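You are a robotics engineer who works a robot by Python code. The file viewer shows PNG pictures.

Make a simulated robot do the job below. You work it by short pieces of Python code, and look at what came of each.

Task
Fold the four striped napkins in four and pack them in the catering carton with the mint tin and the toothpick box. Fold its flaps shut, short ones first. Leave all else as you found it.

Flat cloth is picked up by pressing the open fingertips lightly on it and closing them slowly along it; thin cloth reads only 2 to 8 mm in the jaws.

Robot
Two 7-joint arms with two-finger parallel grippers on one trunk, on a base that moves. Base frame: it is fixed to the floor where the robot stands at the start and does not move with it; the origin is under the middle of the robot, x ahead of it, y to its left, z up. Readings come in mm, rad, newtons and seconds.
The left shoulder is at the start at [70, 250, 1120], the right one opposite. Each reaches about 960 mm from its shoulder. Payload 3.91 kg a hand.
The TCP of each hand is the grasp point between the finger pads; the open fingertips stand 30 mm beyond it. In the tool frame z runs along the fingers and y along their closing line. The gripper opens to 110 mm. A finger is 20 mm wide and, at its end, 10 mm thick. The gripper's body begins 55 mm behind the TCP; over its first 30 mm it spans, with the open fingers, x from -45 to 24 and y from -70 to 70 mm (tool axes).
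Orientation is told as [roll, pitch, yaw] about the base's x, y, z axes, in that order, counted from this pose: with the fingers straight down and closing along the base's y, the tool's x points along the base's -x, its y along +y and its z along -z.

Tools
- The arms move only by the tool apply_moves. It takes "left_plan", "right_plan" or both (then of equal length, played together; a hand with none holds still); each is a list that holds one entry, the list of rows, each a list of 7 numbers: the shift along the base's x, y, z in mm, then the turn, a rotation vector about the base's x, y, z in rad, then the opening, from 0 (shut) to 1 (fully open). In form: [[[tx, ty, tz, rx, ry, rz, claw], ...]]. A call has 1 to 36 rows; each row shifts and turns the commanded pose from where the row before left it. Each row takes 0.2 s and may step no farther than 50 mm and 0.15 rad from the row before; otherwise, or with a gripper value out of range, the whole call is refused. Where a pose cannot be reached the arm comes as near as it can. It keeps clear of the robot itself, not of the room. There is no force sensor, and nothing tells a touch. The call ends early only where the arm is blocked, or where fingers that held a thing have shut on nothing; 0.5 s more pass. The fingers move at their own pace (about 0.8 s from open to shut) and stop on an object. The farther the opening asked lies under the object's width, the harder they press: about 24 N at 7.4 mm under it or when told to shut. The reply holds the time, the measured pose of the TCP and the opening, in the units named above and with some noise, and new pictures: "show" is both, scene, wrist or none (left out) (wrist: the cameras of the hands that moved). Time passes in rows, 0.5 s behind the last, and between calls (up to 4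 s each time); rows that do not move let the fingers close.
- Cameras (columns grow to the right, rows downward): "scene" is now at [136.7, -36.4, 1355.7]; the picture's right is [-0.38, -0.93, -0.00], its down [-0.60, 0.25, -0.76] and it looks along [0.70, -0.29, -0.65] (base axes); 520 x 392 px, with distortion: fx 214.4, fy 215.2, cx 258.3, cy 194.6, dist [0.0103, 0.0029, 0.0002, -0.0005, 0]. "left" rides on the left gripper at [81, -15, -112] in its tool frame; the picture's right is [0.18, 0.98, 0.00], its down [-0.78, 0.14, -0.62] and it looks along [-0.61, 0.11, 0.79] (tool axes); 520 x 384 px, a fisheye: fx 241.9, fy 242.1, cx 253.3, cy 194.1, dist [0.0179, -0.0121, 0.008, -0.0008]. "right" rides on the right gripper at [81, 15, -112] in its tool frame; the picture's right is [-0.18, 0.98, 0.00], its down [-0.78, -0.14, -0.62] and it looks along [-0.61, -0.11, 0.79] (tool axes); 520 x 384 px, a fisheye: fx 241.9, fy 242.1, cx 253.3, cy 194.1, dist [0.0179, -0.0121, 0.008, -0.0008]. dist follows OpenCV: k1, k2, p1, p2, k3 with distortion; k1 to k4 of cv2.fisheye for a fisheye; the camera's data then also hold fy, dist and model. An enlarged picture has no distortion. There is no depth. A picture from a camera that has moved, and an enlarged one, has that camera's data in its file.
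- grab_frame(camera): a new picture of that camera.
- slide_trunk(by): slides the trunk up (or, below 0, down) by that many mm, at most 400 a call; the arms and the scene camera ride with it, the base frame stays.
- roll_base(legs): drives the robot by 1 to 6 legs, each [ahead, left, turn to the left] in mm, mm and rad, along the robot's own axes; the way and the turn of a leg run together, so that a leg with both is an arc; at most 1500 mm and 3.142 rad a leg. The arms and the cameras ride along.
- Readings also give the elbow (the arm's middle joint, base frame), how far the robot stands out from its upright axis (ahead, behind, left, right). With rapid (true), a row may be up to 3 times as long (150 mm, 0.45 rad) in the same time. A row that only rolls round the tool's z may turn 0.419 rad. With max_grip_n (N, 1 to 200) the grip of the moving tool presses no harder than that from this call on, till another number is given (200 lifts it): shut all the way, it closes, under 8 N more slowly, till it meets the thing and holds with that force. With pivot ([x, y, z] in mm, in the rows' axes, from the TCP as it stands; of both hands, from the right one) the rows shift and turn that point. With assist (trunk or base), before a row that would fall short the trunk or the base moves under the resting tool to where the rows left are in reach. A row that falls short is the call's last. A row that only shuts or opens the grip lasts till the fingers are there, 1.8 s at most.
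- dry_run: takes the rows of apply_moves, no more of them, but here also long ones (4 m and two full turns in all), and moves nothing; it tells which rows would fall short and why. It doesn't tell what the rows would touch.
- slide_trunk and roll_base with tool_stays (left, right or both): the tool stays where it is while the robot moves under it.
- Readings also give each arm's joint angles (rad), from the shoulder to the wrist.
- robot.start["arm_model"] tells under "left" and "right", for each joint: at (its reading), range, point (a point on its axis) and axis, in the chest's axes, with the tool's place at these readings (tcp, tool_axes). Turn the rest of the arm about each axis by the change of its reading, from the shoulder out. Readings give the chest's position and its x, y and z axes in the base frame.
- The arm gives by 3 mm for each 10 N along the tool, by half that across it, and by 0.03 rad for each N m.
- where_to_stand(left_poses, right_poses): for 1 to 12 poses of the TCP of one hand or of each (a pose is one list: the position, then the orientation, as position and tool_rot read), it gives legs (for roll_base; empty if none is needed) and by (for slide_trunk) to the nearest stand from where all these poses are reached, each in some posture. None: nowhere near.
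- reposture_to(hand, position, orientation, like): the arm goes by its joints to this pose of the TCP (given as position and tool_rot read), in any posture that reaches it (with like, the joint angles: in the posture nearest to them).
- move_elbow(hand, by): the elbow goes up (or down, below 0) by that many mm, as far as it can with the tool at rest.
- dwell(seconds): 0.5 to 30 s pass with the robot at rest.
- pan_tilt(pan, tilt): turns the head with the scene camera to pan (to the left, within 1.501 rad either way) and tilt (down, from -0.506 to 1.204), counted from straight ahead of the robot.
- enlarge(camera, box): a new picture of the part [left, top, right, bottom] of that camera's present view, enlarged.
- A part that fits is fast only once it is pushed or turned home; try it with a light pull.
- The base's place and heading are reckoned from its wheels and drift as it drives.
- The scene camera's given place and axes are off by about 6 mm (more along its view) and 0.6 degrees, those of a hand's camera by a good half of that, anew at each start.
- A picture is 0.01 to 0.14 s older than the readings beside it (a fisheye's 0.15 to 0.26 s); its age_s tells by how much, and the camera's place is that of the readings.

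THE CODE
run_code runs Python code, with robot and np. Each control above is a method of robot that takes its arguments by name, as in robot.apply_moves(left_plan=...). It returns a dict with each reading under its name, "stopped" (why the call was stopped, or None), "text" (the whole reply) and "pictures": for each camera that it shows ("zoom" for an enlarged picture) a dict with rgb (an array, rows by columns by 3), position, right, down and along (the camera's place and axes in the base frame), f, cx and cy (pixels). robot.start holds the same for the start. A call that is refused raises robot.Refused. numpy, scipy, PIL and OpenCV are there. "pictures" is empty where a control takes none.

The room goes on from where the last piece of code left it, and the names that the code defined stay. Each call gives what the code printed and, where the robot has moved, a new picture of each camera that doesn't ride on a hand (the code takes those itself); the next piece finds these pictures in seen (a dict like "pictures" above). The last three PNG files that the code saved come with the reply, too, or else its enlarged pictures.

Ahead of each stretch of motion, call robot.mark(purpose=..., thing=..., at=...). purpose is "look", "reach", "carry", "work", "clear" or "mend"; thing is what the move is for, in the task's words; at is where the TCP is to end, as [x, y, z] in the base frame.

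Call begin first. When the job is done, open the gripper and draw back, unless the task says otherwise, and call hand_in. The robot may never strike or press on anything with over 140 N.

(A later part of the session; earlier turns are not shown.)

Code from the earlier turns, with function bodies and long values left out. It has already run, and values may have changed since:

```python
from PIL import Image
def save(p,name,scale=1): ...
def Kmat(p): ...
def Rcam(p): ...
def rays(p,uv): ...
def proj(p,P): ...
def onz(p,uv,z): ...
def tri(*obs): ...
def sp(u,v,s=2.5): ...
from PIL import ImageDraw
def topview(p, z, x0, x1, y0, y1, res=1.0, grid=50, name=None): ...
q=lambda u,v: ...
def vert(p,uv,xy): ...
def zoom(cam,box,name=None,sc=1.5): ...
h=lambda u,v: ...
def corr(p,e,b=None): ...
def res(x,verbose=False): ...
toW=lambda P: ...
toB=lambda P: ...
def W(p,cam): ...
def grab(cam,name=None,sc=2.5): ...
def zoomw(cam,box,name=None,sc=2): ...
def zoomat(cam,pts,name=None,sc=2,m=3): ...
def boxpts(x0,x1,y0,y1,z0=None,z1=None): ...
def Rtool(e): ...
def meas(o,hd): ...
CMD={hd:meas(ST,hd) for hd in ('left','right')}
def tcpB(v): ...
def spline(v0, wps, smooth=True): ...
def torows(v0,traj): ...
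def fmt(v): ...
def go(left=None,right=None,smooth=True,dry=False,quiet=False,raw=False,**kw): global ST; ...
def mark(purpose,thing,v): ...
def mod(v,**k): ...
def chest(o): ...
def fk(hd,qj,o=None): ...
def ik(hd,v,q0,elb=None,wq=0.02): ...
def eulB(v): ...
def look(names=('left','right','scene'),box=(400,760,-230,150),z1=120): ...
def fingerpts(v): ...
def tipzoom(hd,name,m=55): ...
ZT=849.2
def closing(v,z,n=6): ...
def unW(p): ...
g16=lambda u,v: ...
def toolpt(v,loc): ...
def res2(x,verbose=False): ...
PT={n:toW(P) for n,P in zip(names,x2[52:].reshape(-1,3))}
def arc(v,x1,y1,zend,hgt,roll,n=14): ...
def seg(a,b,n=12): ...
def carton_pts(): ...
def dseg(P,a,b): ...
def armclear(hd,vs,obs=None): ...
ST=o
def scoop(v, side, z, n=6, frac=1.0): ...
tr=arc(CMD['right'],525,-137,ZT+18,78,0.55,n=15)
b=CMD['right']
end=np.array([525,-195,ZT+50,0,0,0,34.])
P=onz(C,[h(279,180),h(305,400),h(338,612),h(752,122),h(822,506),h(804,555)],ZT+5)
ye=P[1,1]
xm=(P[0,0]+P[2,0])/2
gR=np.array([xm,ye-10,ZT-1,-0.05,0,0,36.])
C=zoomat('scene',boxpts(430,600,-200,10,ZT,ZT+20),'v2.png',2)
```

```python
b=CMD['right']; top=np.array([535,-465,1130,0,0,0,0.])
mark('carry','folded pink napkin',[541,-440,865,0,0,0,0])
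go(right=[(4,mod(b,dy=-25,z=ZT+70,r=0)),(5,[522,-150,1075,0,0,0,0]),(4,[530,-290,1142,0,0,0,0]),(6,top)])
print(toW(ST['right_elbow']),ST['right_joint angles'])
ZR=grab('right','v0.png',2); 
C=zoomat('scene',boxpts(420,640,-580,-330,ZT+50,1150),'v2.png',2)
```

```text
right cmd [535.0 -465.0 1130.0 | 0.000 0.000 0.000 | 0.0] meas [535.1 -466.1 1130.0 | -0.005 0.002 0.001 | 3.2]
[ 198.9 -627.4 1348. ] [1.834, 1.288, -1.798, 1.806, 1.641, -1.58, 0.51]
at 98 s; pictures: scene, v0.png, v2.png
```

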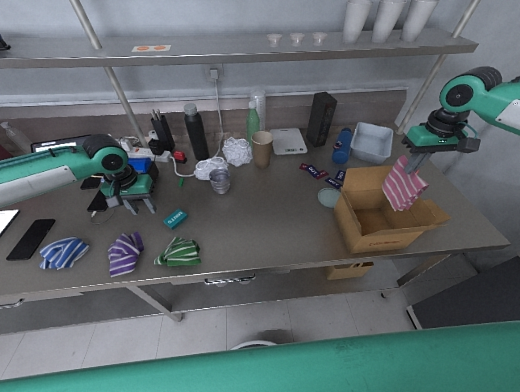

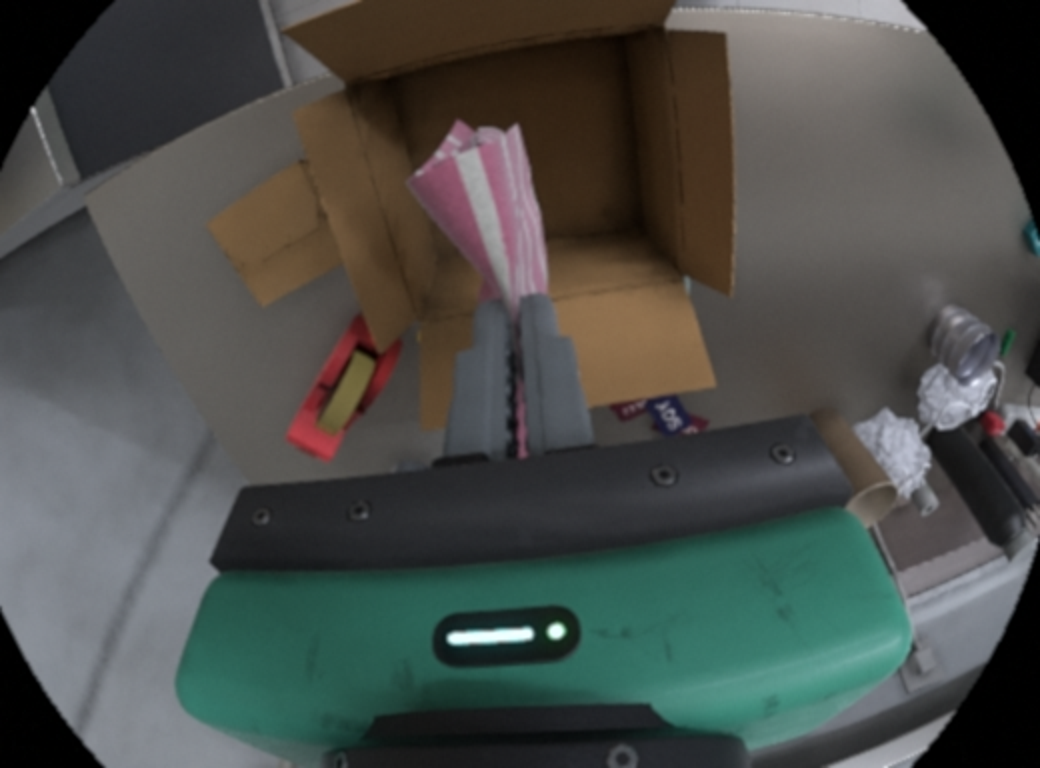

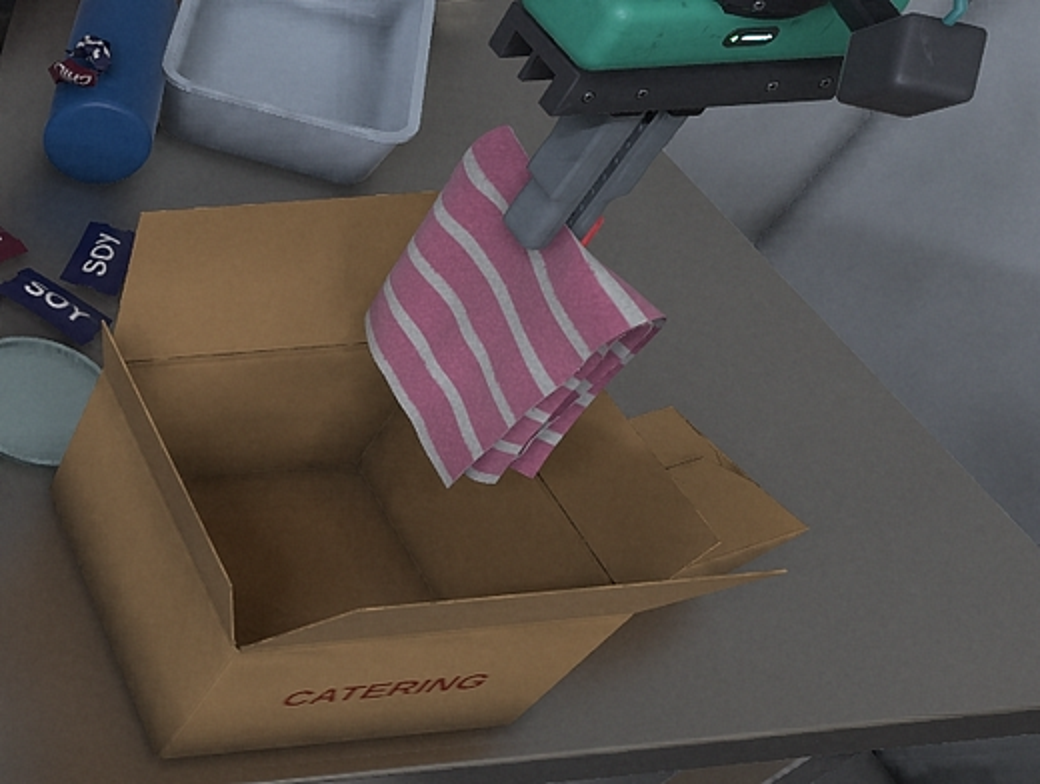

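```python
pj=lambda p,P,s=2:((proj(p,P)+.5)*s-.5).round()
for k in ('fNl','fNr','fLn','fLf','fFl','rA','rB','rC','rD','bA'): print(k,pj(C,[PT[k]]),pj(ZR,[PT[k]]))
print('low corner1',tri((C,h(447,487)),(ZR,h(518,124))),'low corner2',tri((C,h(537,477)),(ZR,h(459,120))),'top near',tri((C,h(666,318)),(ZR,h(408,183))))
Z2=zoomw('right',[190,0,370,170],'v0.png',2)
```

```text
fNl [[363. 611.]] [[704. -55.]]
fNr [[786. 573.]] [[282.  25.]]
fLn [[232. 587.]] [[728.  29.]]
fLf [[104. 323.]] [[734. 296.]]
fFl [[143. 213.]] [[717. 386.]]
rA [[237. 649.]] [[668.  24.]]
rB [[104. 369.]] [[688. 277.]]
rC [[632. 613.]] [[347.  80.]]
rD [[448. 341.]] [[419. 320.]]
bA [[160. 760.]] [[626.  30.]]
low corner1 (array([ 483.1, -455.5, 1017.7]), [0.5, 0.5]) low corner2 (array([ 472.8, -482.7, 1036.6]), [1.3, 1.3]) top near (array([ 480.1, -489.6, 1133.1]), [0.1, 0.1])
at 98 s; pictures: v0.png
```

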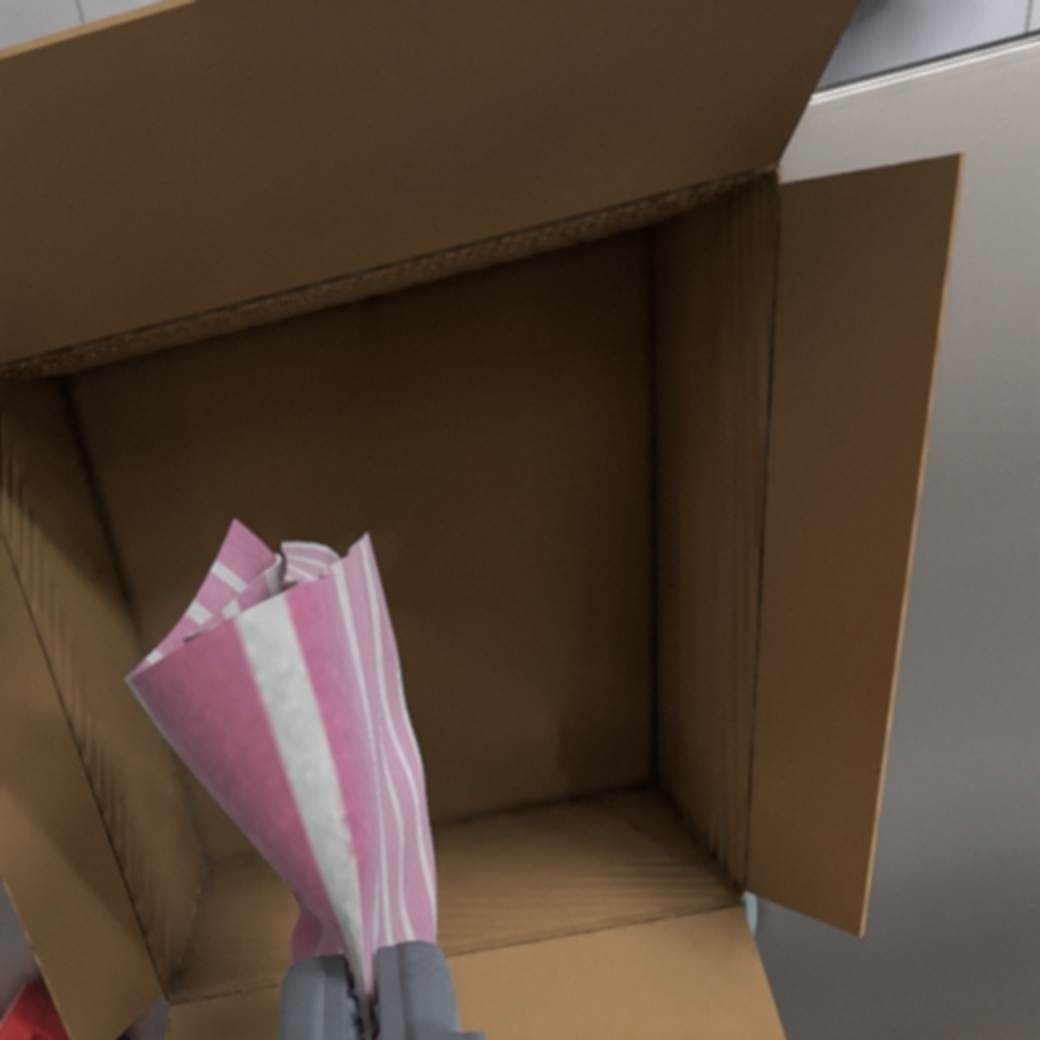

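```python
def laypath(zf,L=112,x=541):
    return [(6,[x,-513,zf+L+6,-0.18,0.04,0,0]),(2,[x,-494,zf+L-14,-0.15,0.04,0,0]),(2,[x,-468,zf+L-42,-0.08,0.04,0,0]),(2,[x,-445,zf+42,0.02,0.04,0,0]),(3,[x,-428,zf+14,0.1,0.04,0,0])]
go(right=laypath(853))
ZR=grab('right','v0.png',2); 
C=zoomat('scene',boxpts(420,640,-580,-330,ZT+50,1050),'v2.png',2)
```

```text
right cmd [541.0 -428.0 867.0 | 0.100 0.040 0.000 | 0.0] meas [541.2 -428.8 868.2 | 0.093 0.036 0.004 | 3.2]
at 102 s; pictures: scene, v0.png, v2.png
```

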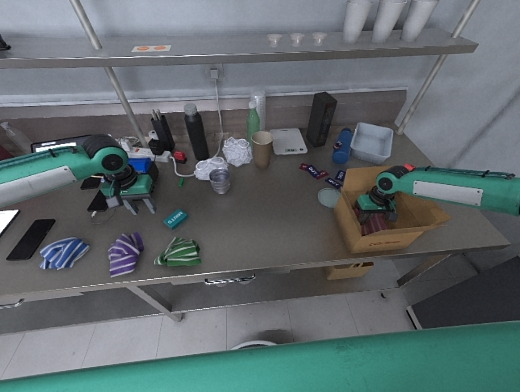

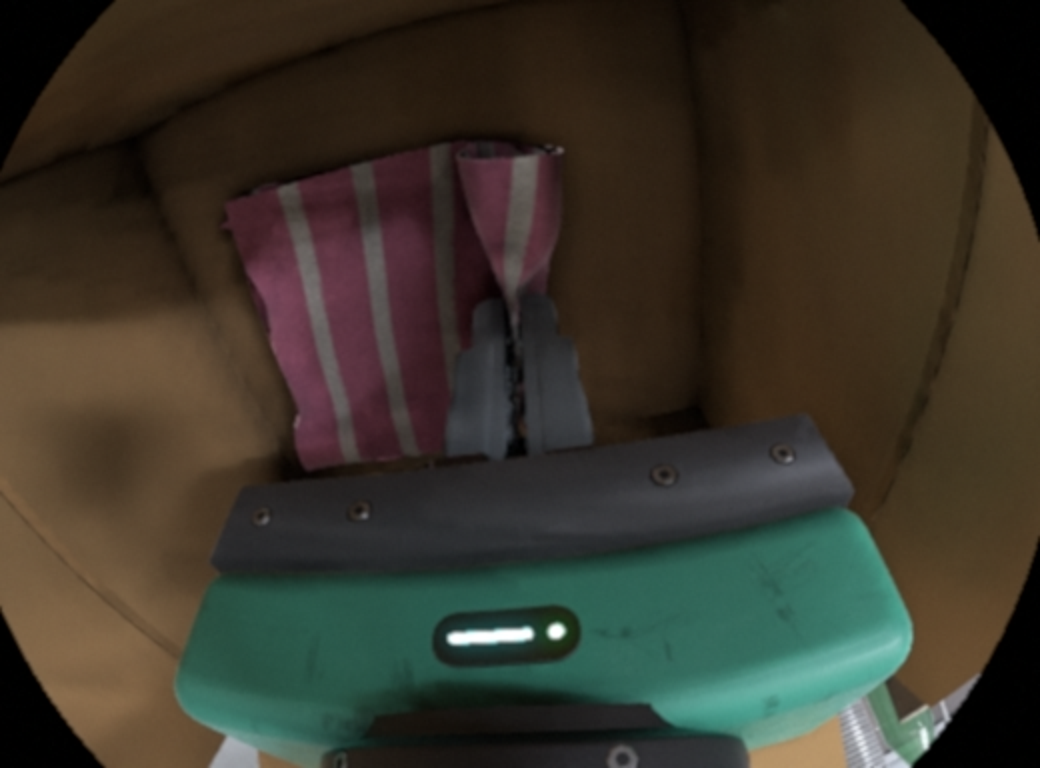

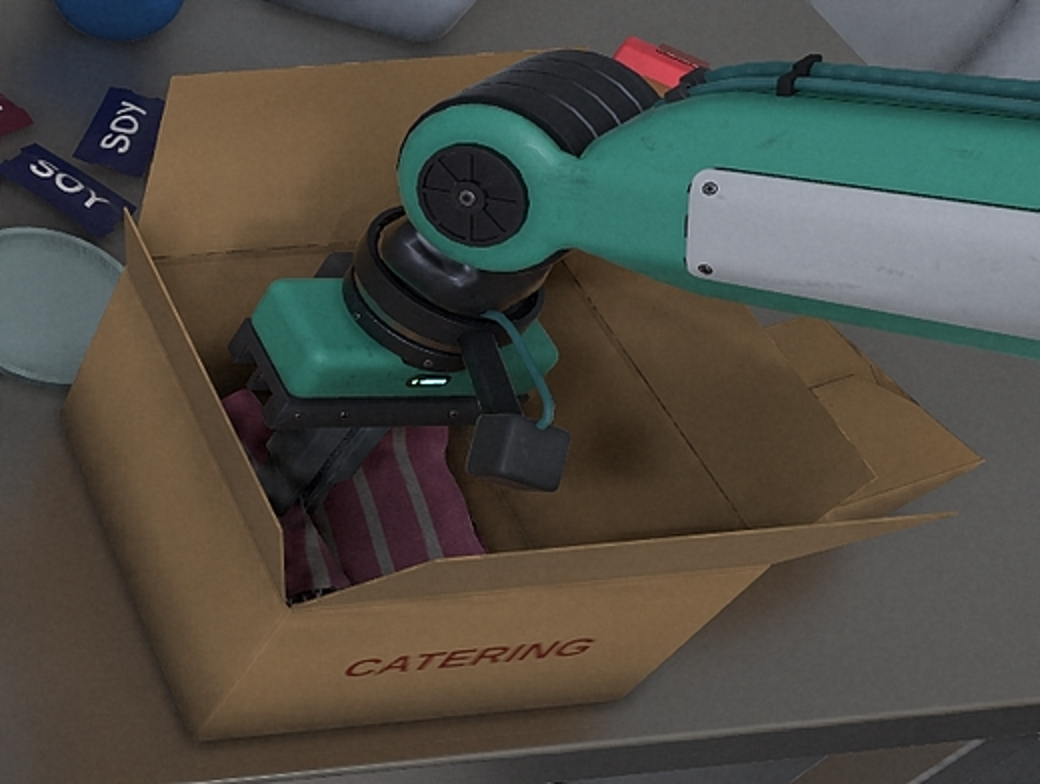

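```python
def release_in(zf,x=541):
    return [(2,[x,-424,zf+13,0.13,0.04,0,22]),(3,[x,-402,zf+12,0.31,0.04,0,24]),(2,[x,-402,zf+50,0.28,0.04,0,26]),(5,[x+4,-425,zf+200,0.05,0.0,0,34])]
mark('clear','folded pink napkin',[545,-425,1053,0,0,0,0])
go(right=release_in(853))
ZR=grab('right','v0.png',2); 
C=zoomat('scene',boxpts(420,640,-580,-330,ZT+50,1050),'v1.png',2)
G1=zoomat('scene',boxpts(435,570,140,320,ZT,ZT+50),'v2.png',2)
```

```text
right cmd [545.0 -425.0 1053.0 | 0.050 0.000 0.000 | 34.0] meas [545.2 -425.0 1053.8 | 0.047 -0.004 -0.003 | 32.3]
at 104 s; pictures: scene, v0.png, v1.png, v2.png
```

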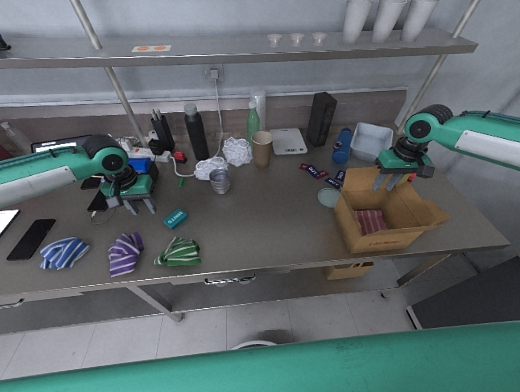

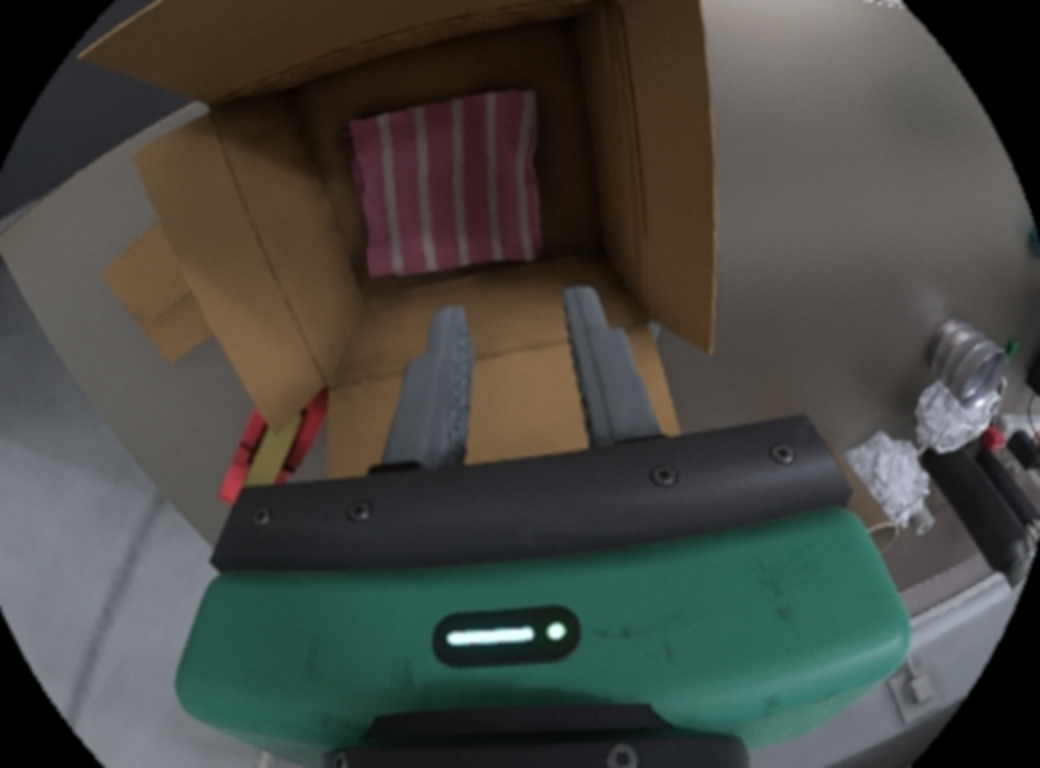

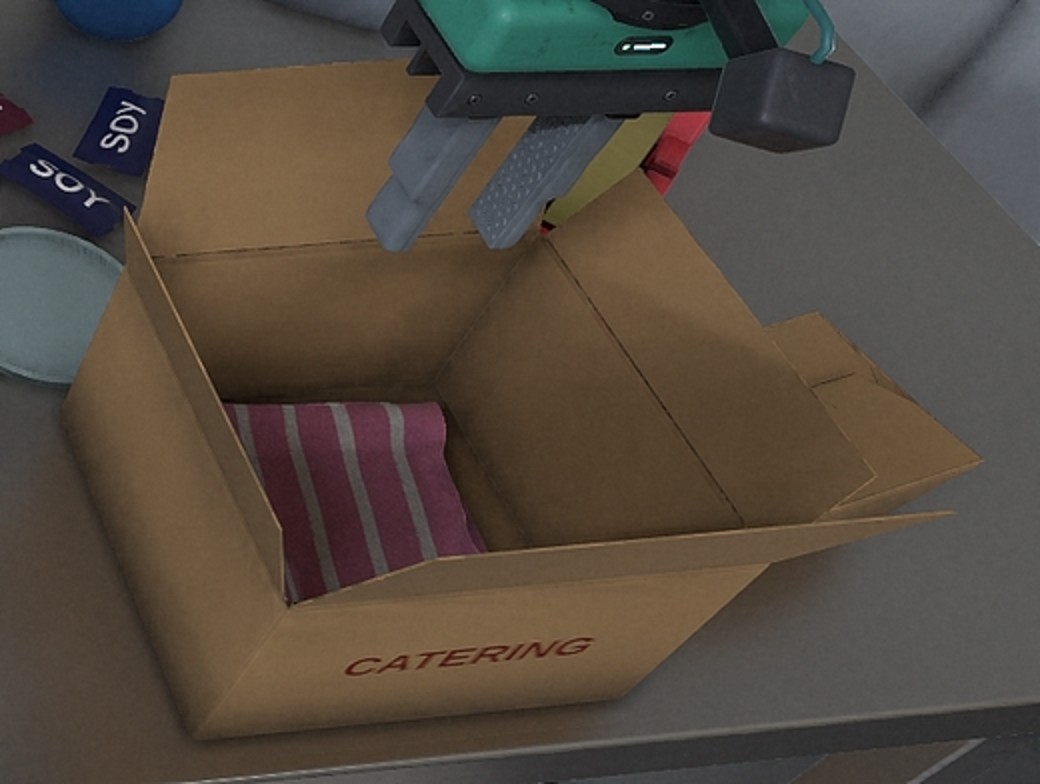

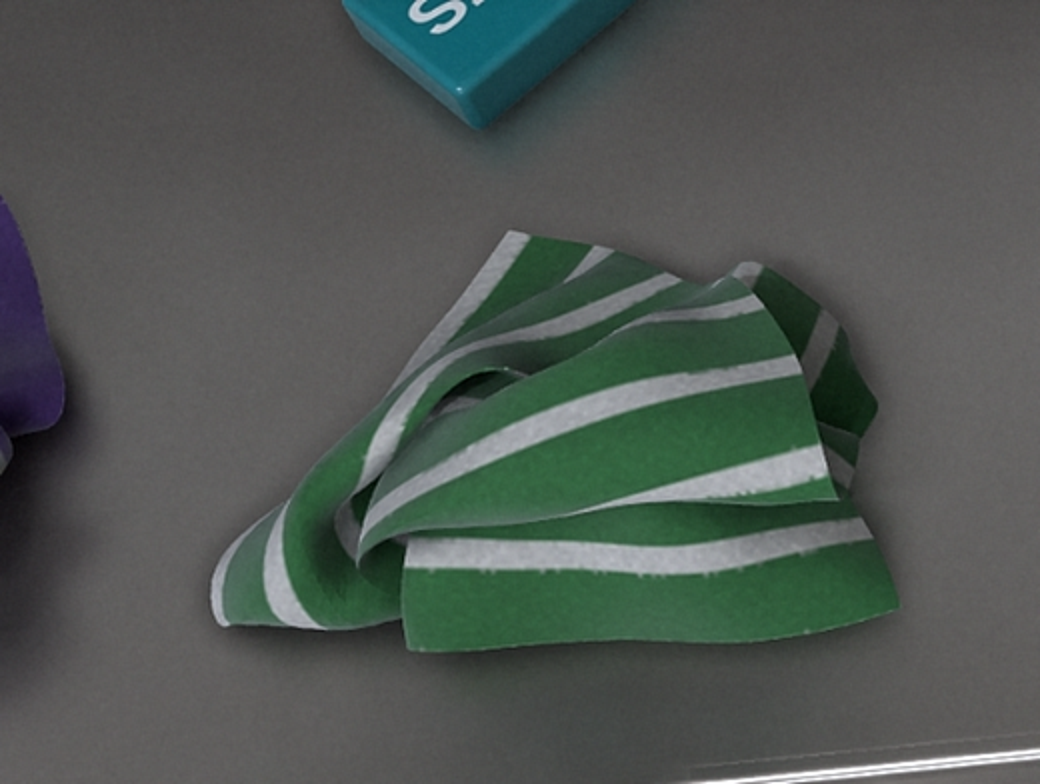

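```python
G2=zoomat('left',boxpts(440,570,140,320,ZT,ZT+50),'v0.png',2)
topview(G1,ZT+5,420,600,120,340,4.5,20,'v1.png')
topview(G2,ZT+5,420,600,120,340,4.5,20,'v2.png')
print(onz(G1,[h(510,231),h(899,606)],ZT+3))
```

```text
[[554.6 256.8 852.2]
 [447.5 152.3 852.2]]
at 104 s; pictures: v0.png, v1.png, v2.png
```

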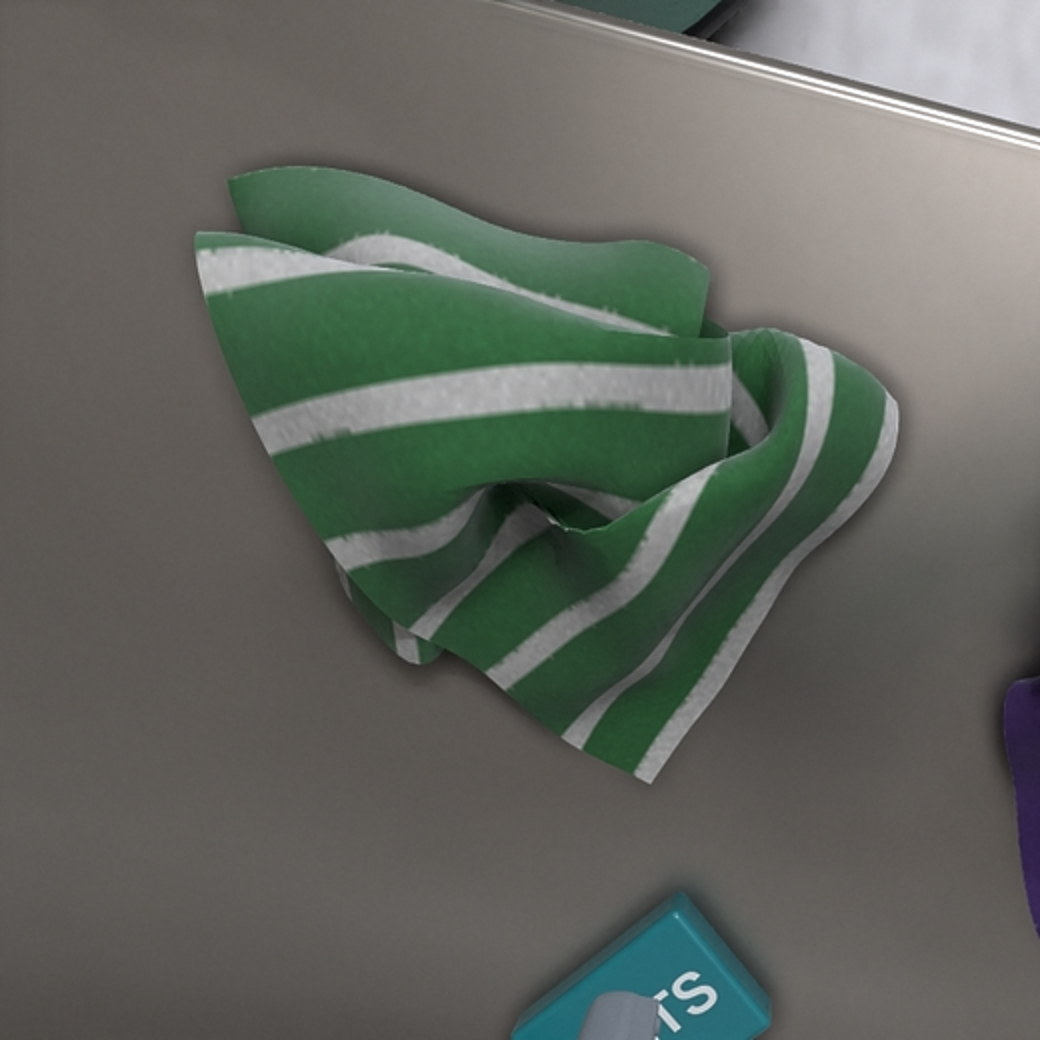

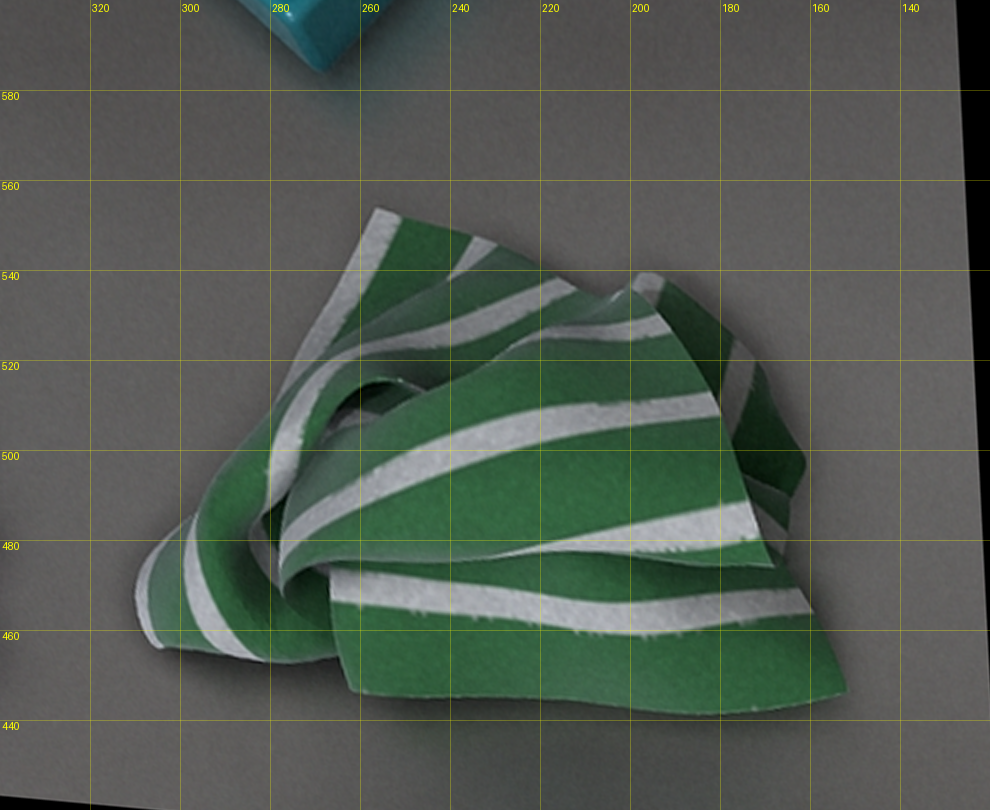

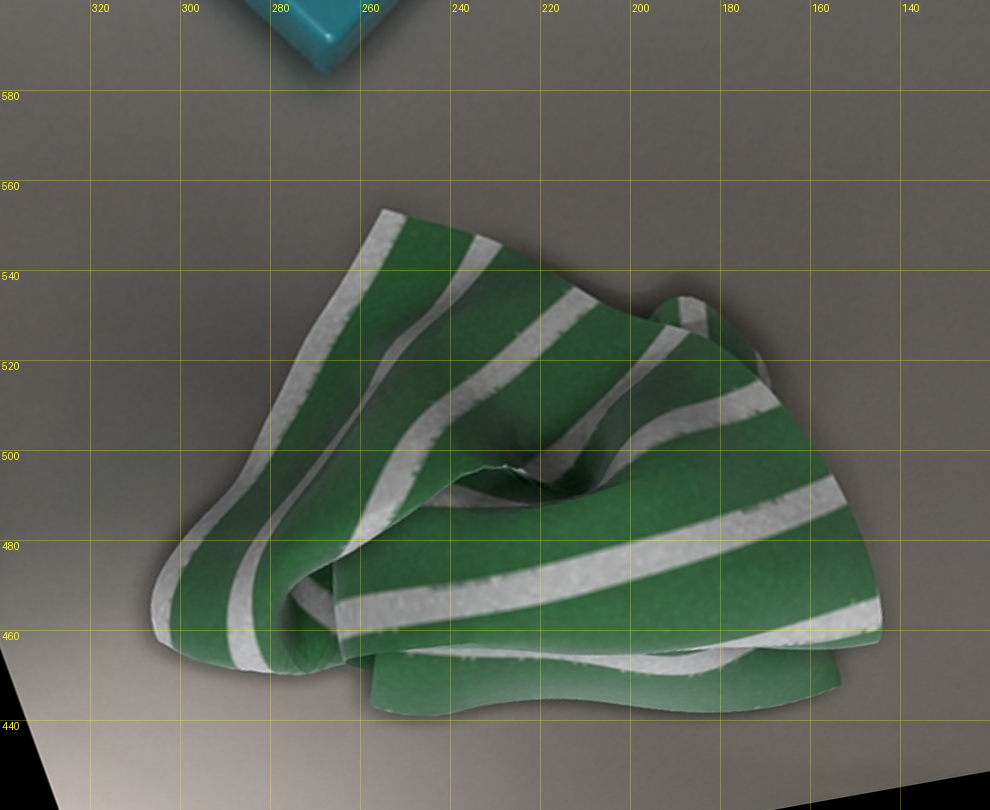

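```python
for n,a,b in (('W1',(510,231),(651,784)),('G1',(899,606),(228,181)),('over',(837,498),(196,233)),('stripe2 end',(603,248),(572,743)),('stripe3',(673,276),(498,679)),('stripe5',(756,300),(337,556)),('stripe6',(798,364),(261,435)),('near fold',(408,649),(708,267))):
    print(n,tri((G1,h(*a)),(G2,h(*b))))
Rv=grab('right'); 
G3=zoomat('scene',boxpts(430,610,360,490,ZT,ZT+50),'v0.png',2)
G4=zoomat('left',boxpts(430,610,360,490,ZT,ZT+50),'v1.png',2)
```

```text
W1 (array([553.1, 255.4, 855.3]), [0.3, 0.3])
G1 (array([447.6, 152.3, 852. ]), [0.1, 0.1])
over (array([459.2, 159.9, 886.3]), [0.5, 0.5])
stripe2 end (array([546.2, 231.9, 855. ]), [0.2, 0.2])
stripe3 (array([532.9, 212. , 860.8]), [0.3, 0.3])
stripe5 (array([508.5, 182.6, 889.4]), [0.0, 0.0])
stripe6 (array([489.1, 170.3, 893. ]), [0.0, 0.0])
near fold (array([443.3, 258.3, 862.4]), [0.6, 0.6])
at 104 s; pictures: v0.png, v1.png
```

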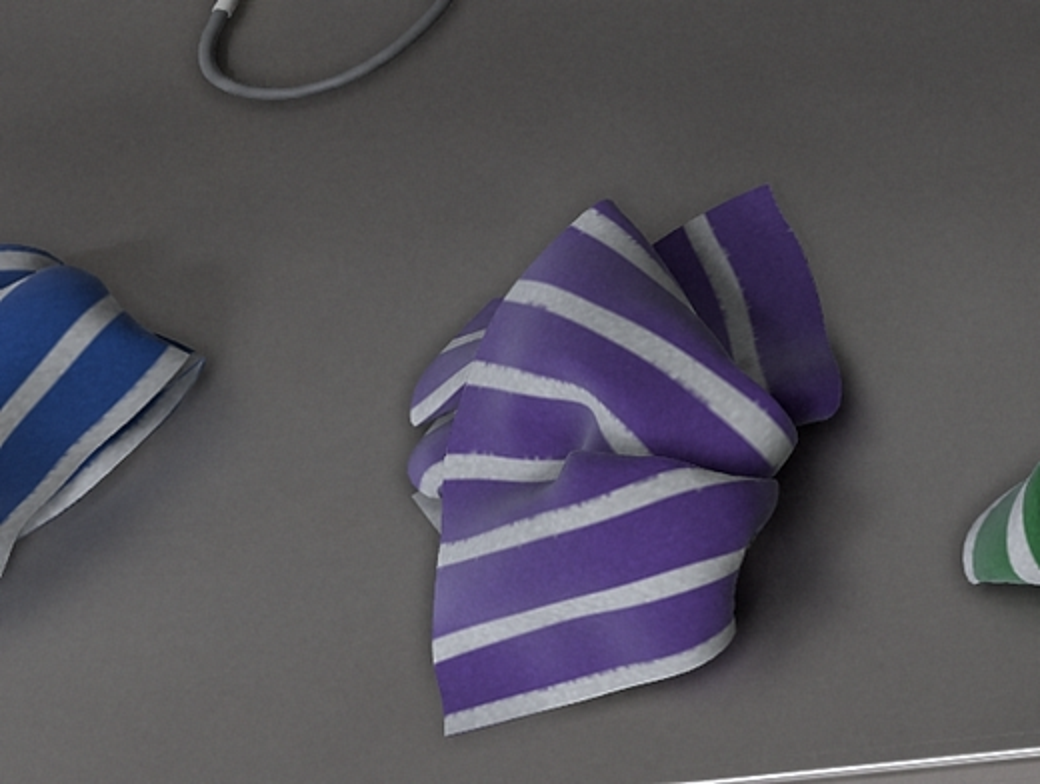

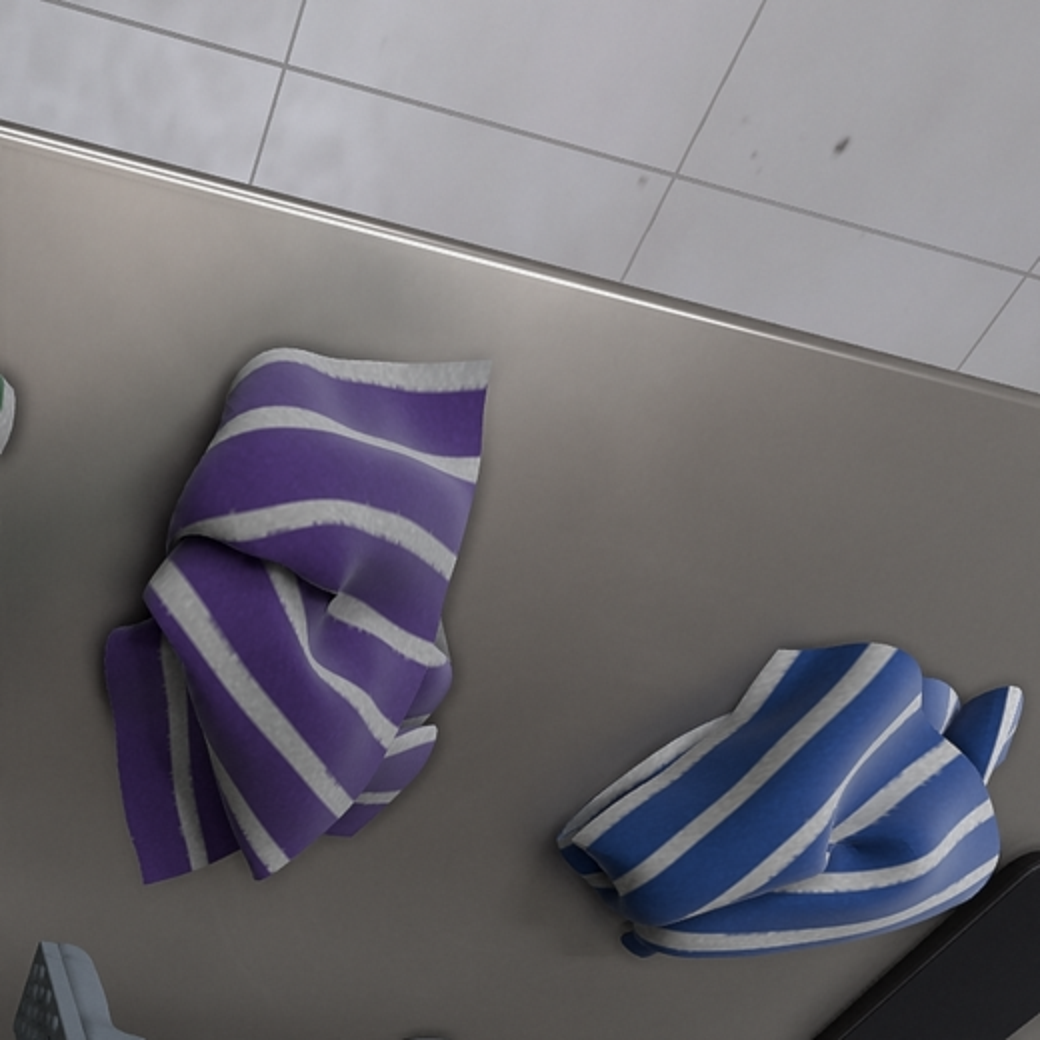

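```python
gL=np.array([540.5,244.5,ZT-1.5,-0.02,0,-1.99,36.])
mark('reach','green striped napkin, white corner',gL)
go(left=[(9,[548,265,960,0,0,-1.08,38]),(8,mod(gL,z=ZT+45,r=0))],right=[(7,[515,-230,1060,0,0,0,36]),(10,[465,10,980,0,0,0,36])])
ZL=tipzoom('left','v0.png',90)
ZR=zoomat('right',boxpts(440,570,140,320,ZT,ZT+50),'v1.png',2)
def overlay(p,v,name,sc,z=None):
    im=Image.fromarray(p['rgb']); im=im.resize((int(im.width*sc),int(im.height*sc)),Image.BICUBIC); d=ImageDraw.Draw(im); R=Rtool(v[3:6]); g=v[6]/2
    for sg in (-1,1):
        P=np.array([v[:3]+R@np.array([x,sg*y,0]) for x,y in ((10,g),(-10,g),(-10,g+10),(10,g+10),(10,g))])
        if z is not None: P[:,2]=z
        d.line([tuple(a) for a in (proj(p,P)+.5)*sc-.5],fill=(255,255,0),width=2)
    im.save(name)
overlay(ZL,gL,'v0.png',1.8,ZT+3)
```

```text
left cmd [540.5 244.5 894.2 | 0.000 0.000 -1.990 | 36.0] meas [539.7 246.4 895.4 | -0.004 -0.004 -1.987 | 36.4]
right cmd [465.0 10.0 980.0 | 0.000 0.000 0.000 | 36.0] meas [465.4 10.3 980.5 | -0.002 0.004 0.005 | 35.4]
at 109 s; pictures: scene, v1.png, v0.png
```

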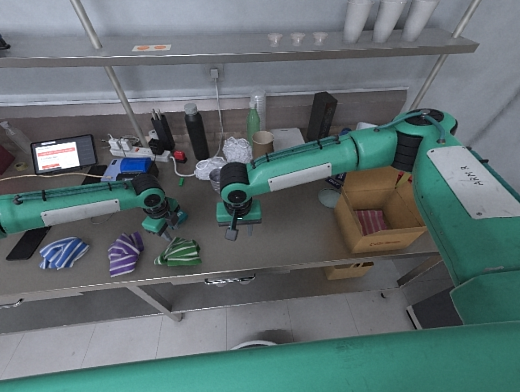

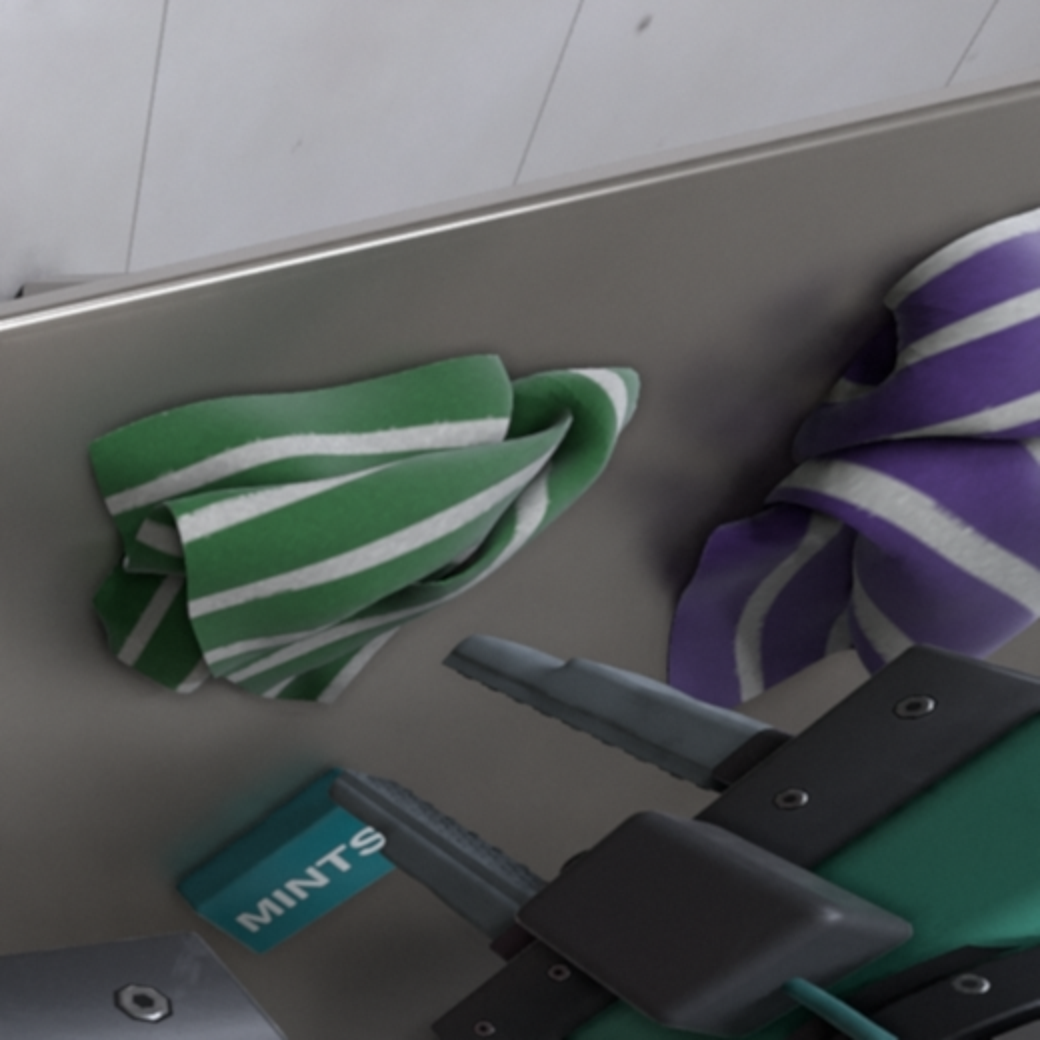

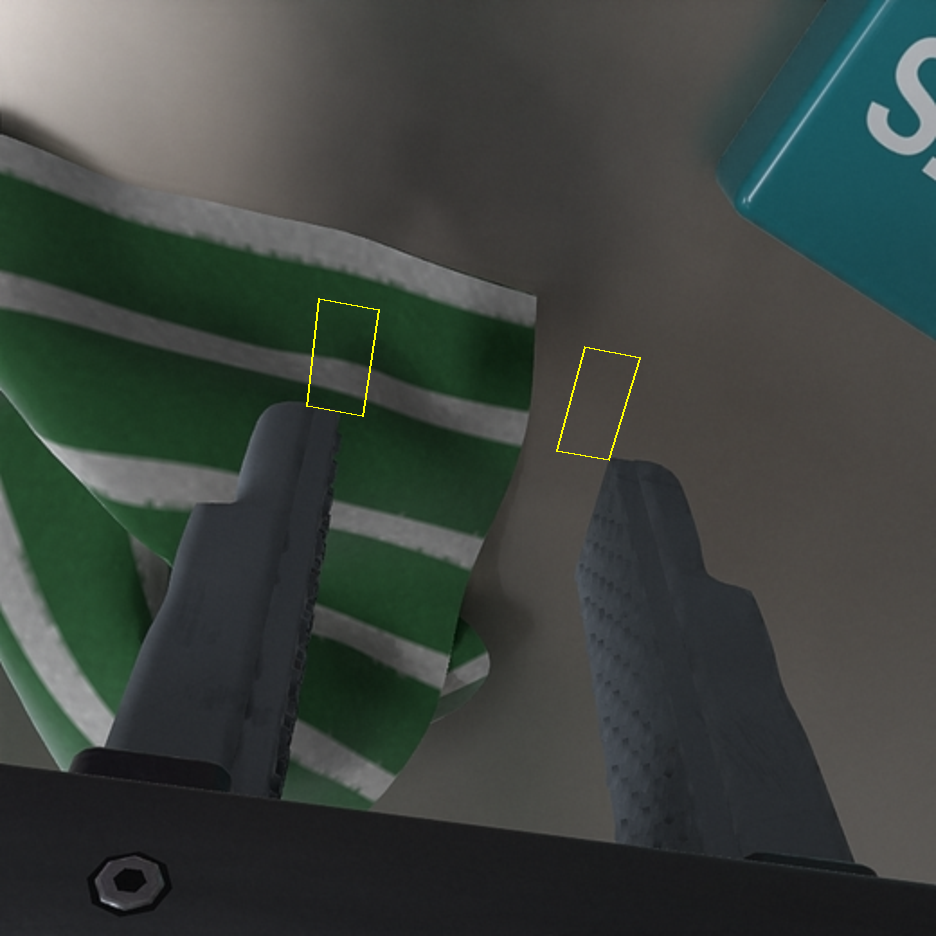

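```python
gL=mod(gL,dx=2,dy=-1,z=ZT-2.5)
go(left=[(3,mod(gL,z=ZT+8)),(2,gL)])
ZL=tipzoom('left','v0.png',70)
go(left=scoop(gL,+1,ZT-2.5,frac=0.8),raw=True)
ZL=tipzoom('left','v1.png',70)
ZR=zoomat('right',boxpts(440,570,140,320,ZT,ZT+50),'v2.png',1.6)
```

```text
left cmd [542.5 243.5 846.7 | -0.020 0.000 -1.990 | 36.0] meas [541.6 245.3 849.3 | -0.024 -0.004 -1.987 | 36.4]
left cmd [530.8 248.7 846.7 | -0.020 0.000 -1.990 | 0.0] meas [531.0 249.3 849.6 | -0.021 -0.003 -1.991 | 2.0]
at 112 s; pictures: scene, v0.png, v1.png, v2.png
```

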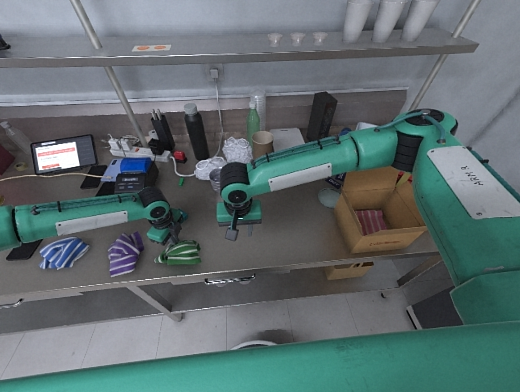

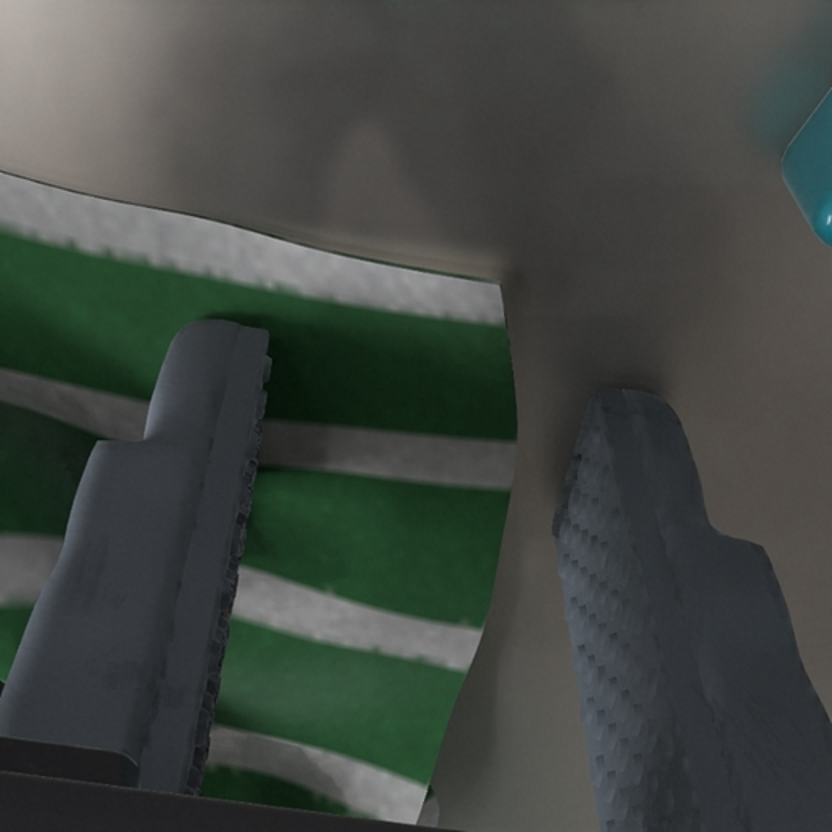

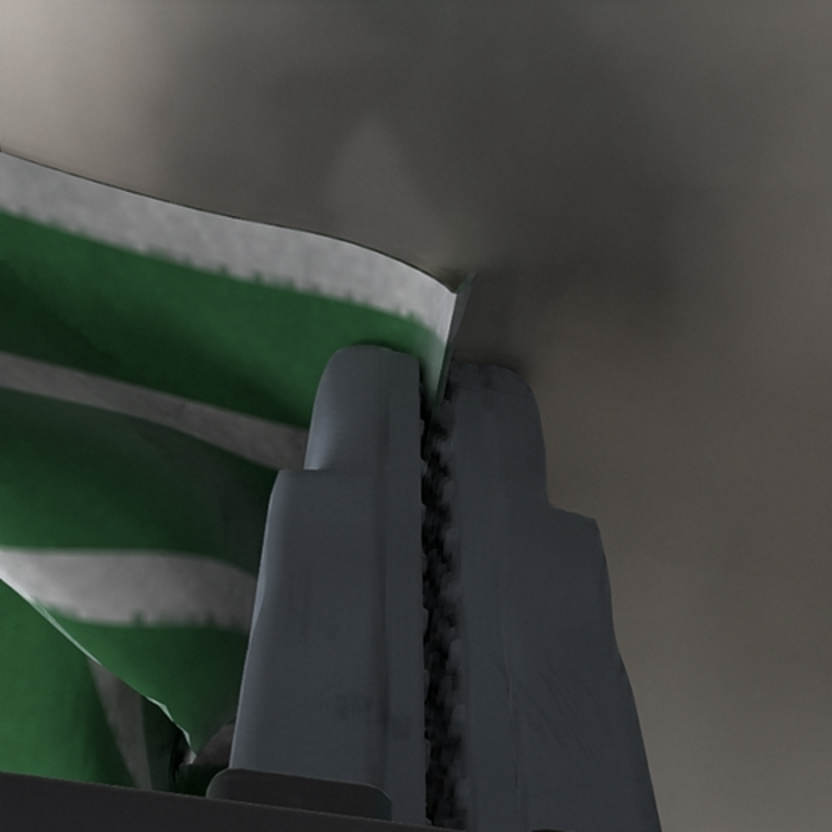

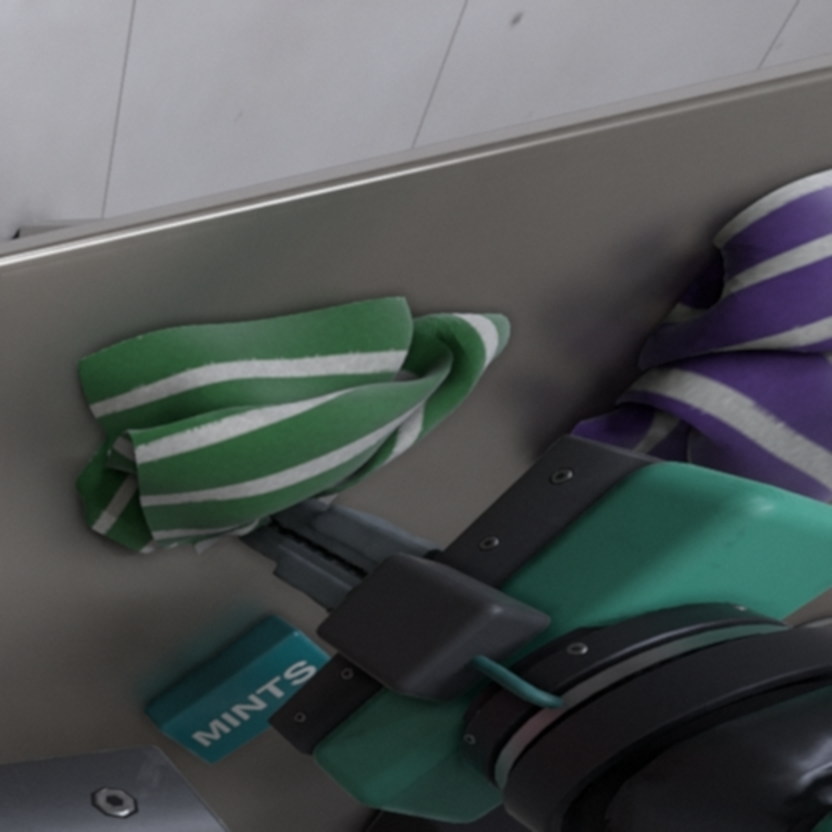

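```python
a=CMD['left']
mark('work','green striped napkin, draw its edge out',[600,295,ZT+55,0,0,-2.1,0])
go(left=[(3,mod(a,dx=8,dy=6,z=ZT+35,r=0)),(6,[598,295,ZT+58,0,0,-2.1,0])],right=[(9,[462,115,ZT+80,0,0,0.1,36])])
G1=zoomat('scene',boxpts(425,610,120,330,ZT,ZT+50),'v0.png',2)
G2=zoomat('right',boxpts(430,560,130,300,ZT,ZT+40),'v1.png',2)
topview(G1,ZT+3,420,620,110,340,4.2,20,'v2.png')
```

```text
left cmd [598.0 295.0 907.2 | 0.000 0.000 -2.100 | 0.0] meas [597.2 296.9 908.5 | -0.003 0.002 -2.102 | 2.0]
right cmd [462.0 115.0 929.2 | 0.000 0.000 0.100 | 36.0] meas [462.2 115.1 929.6 | -0.007 0.000 0.106 | 35.4]
at 115 s; pictures: scene, v0.png, v1.png, v2.png
```

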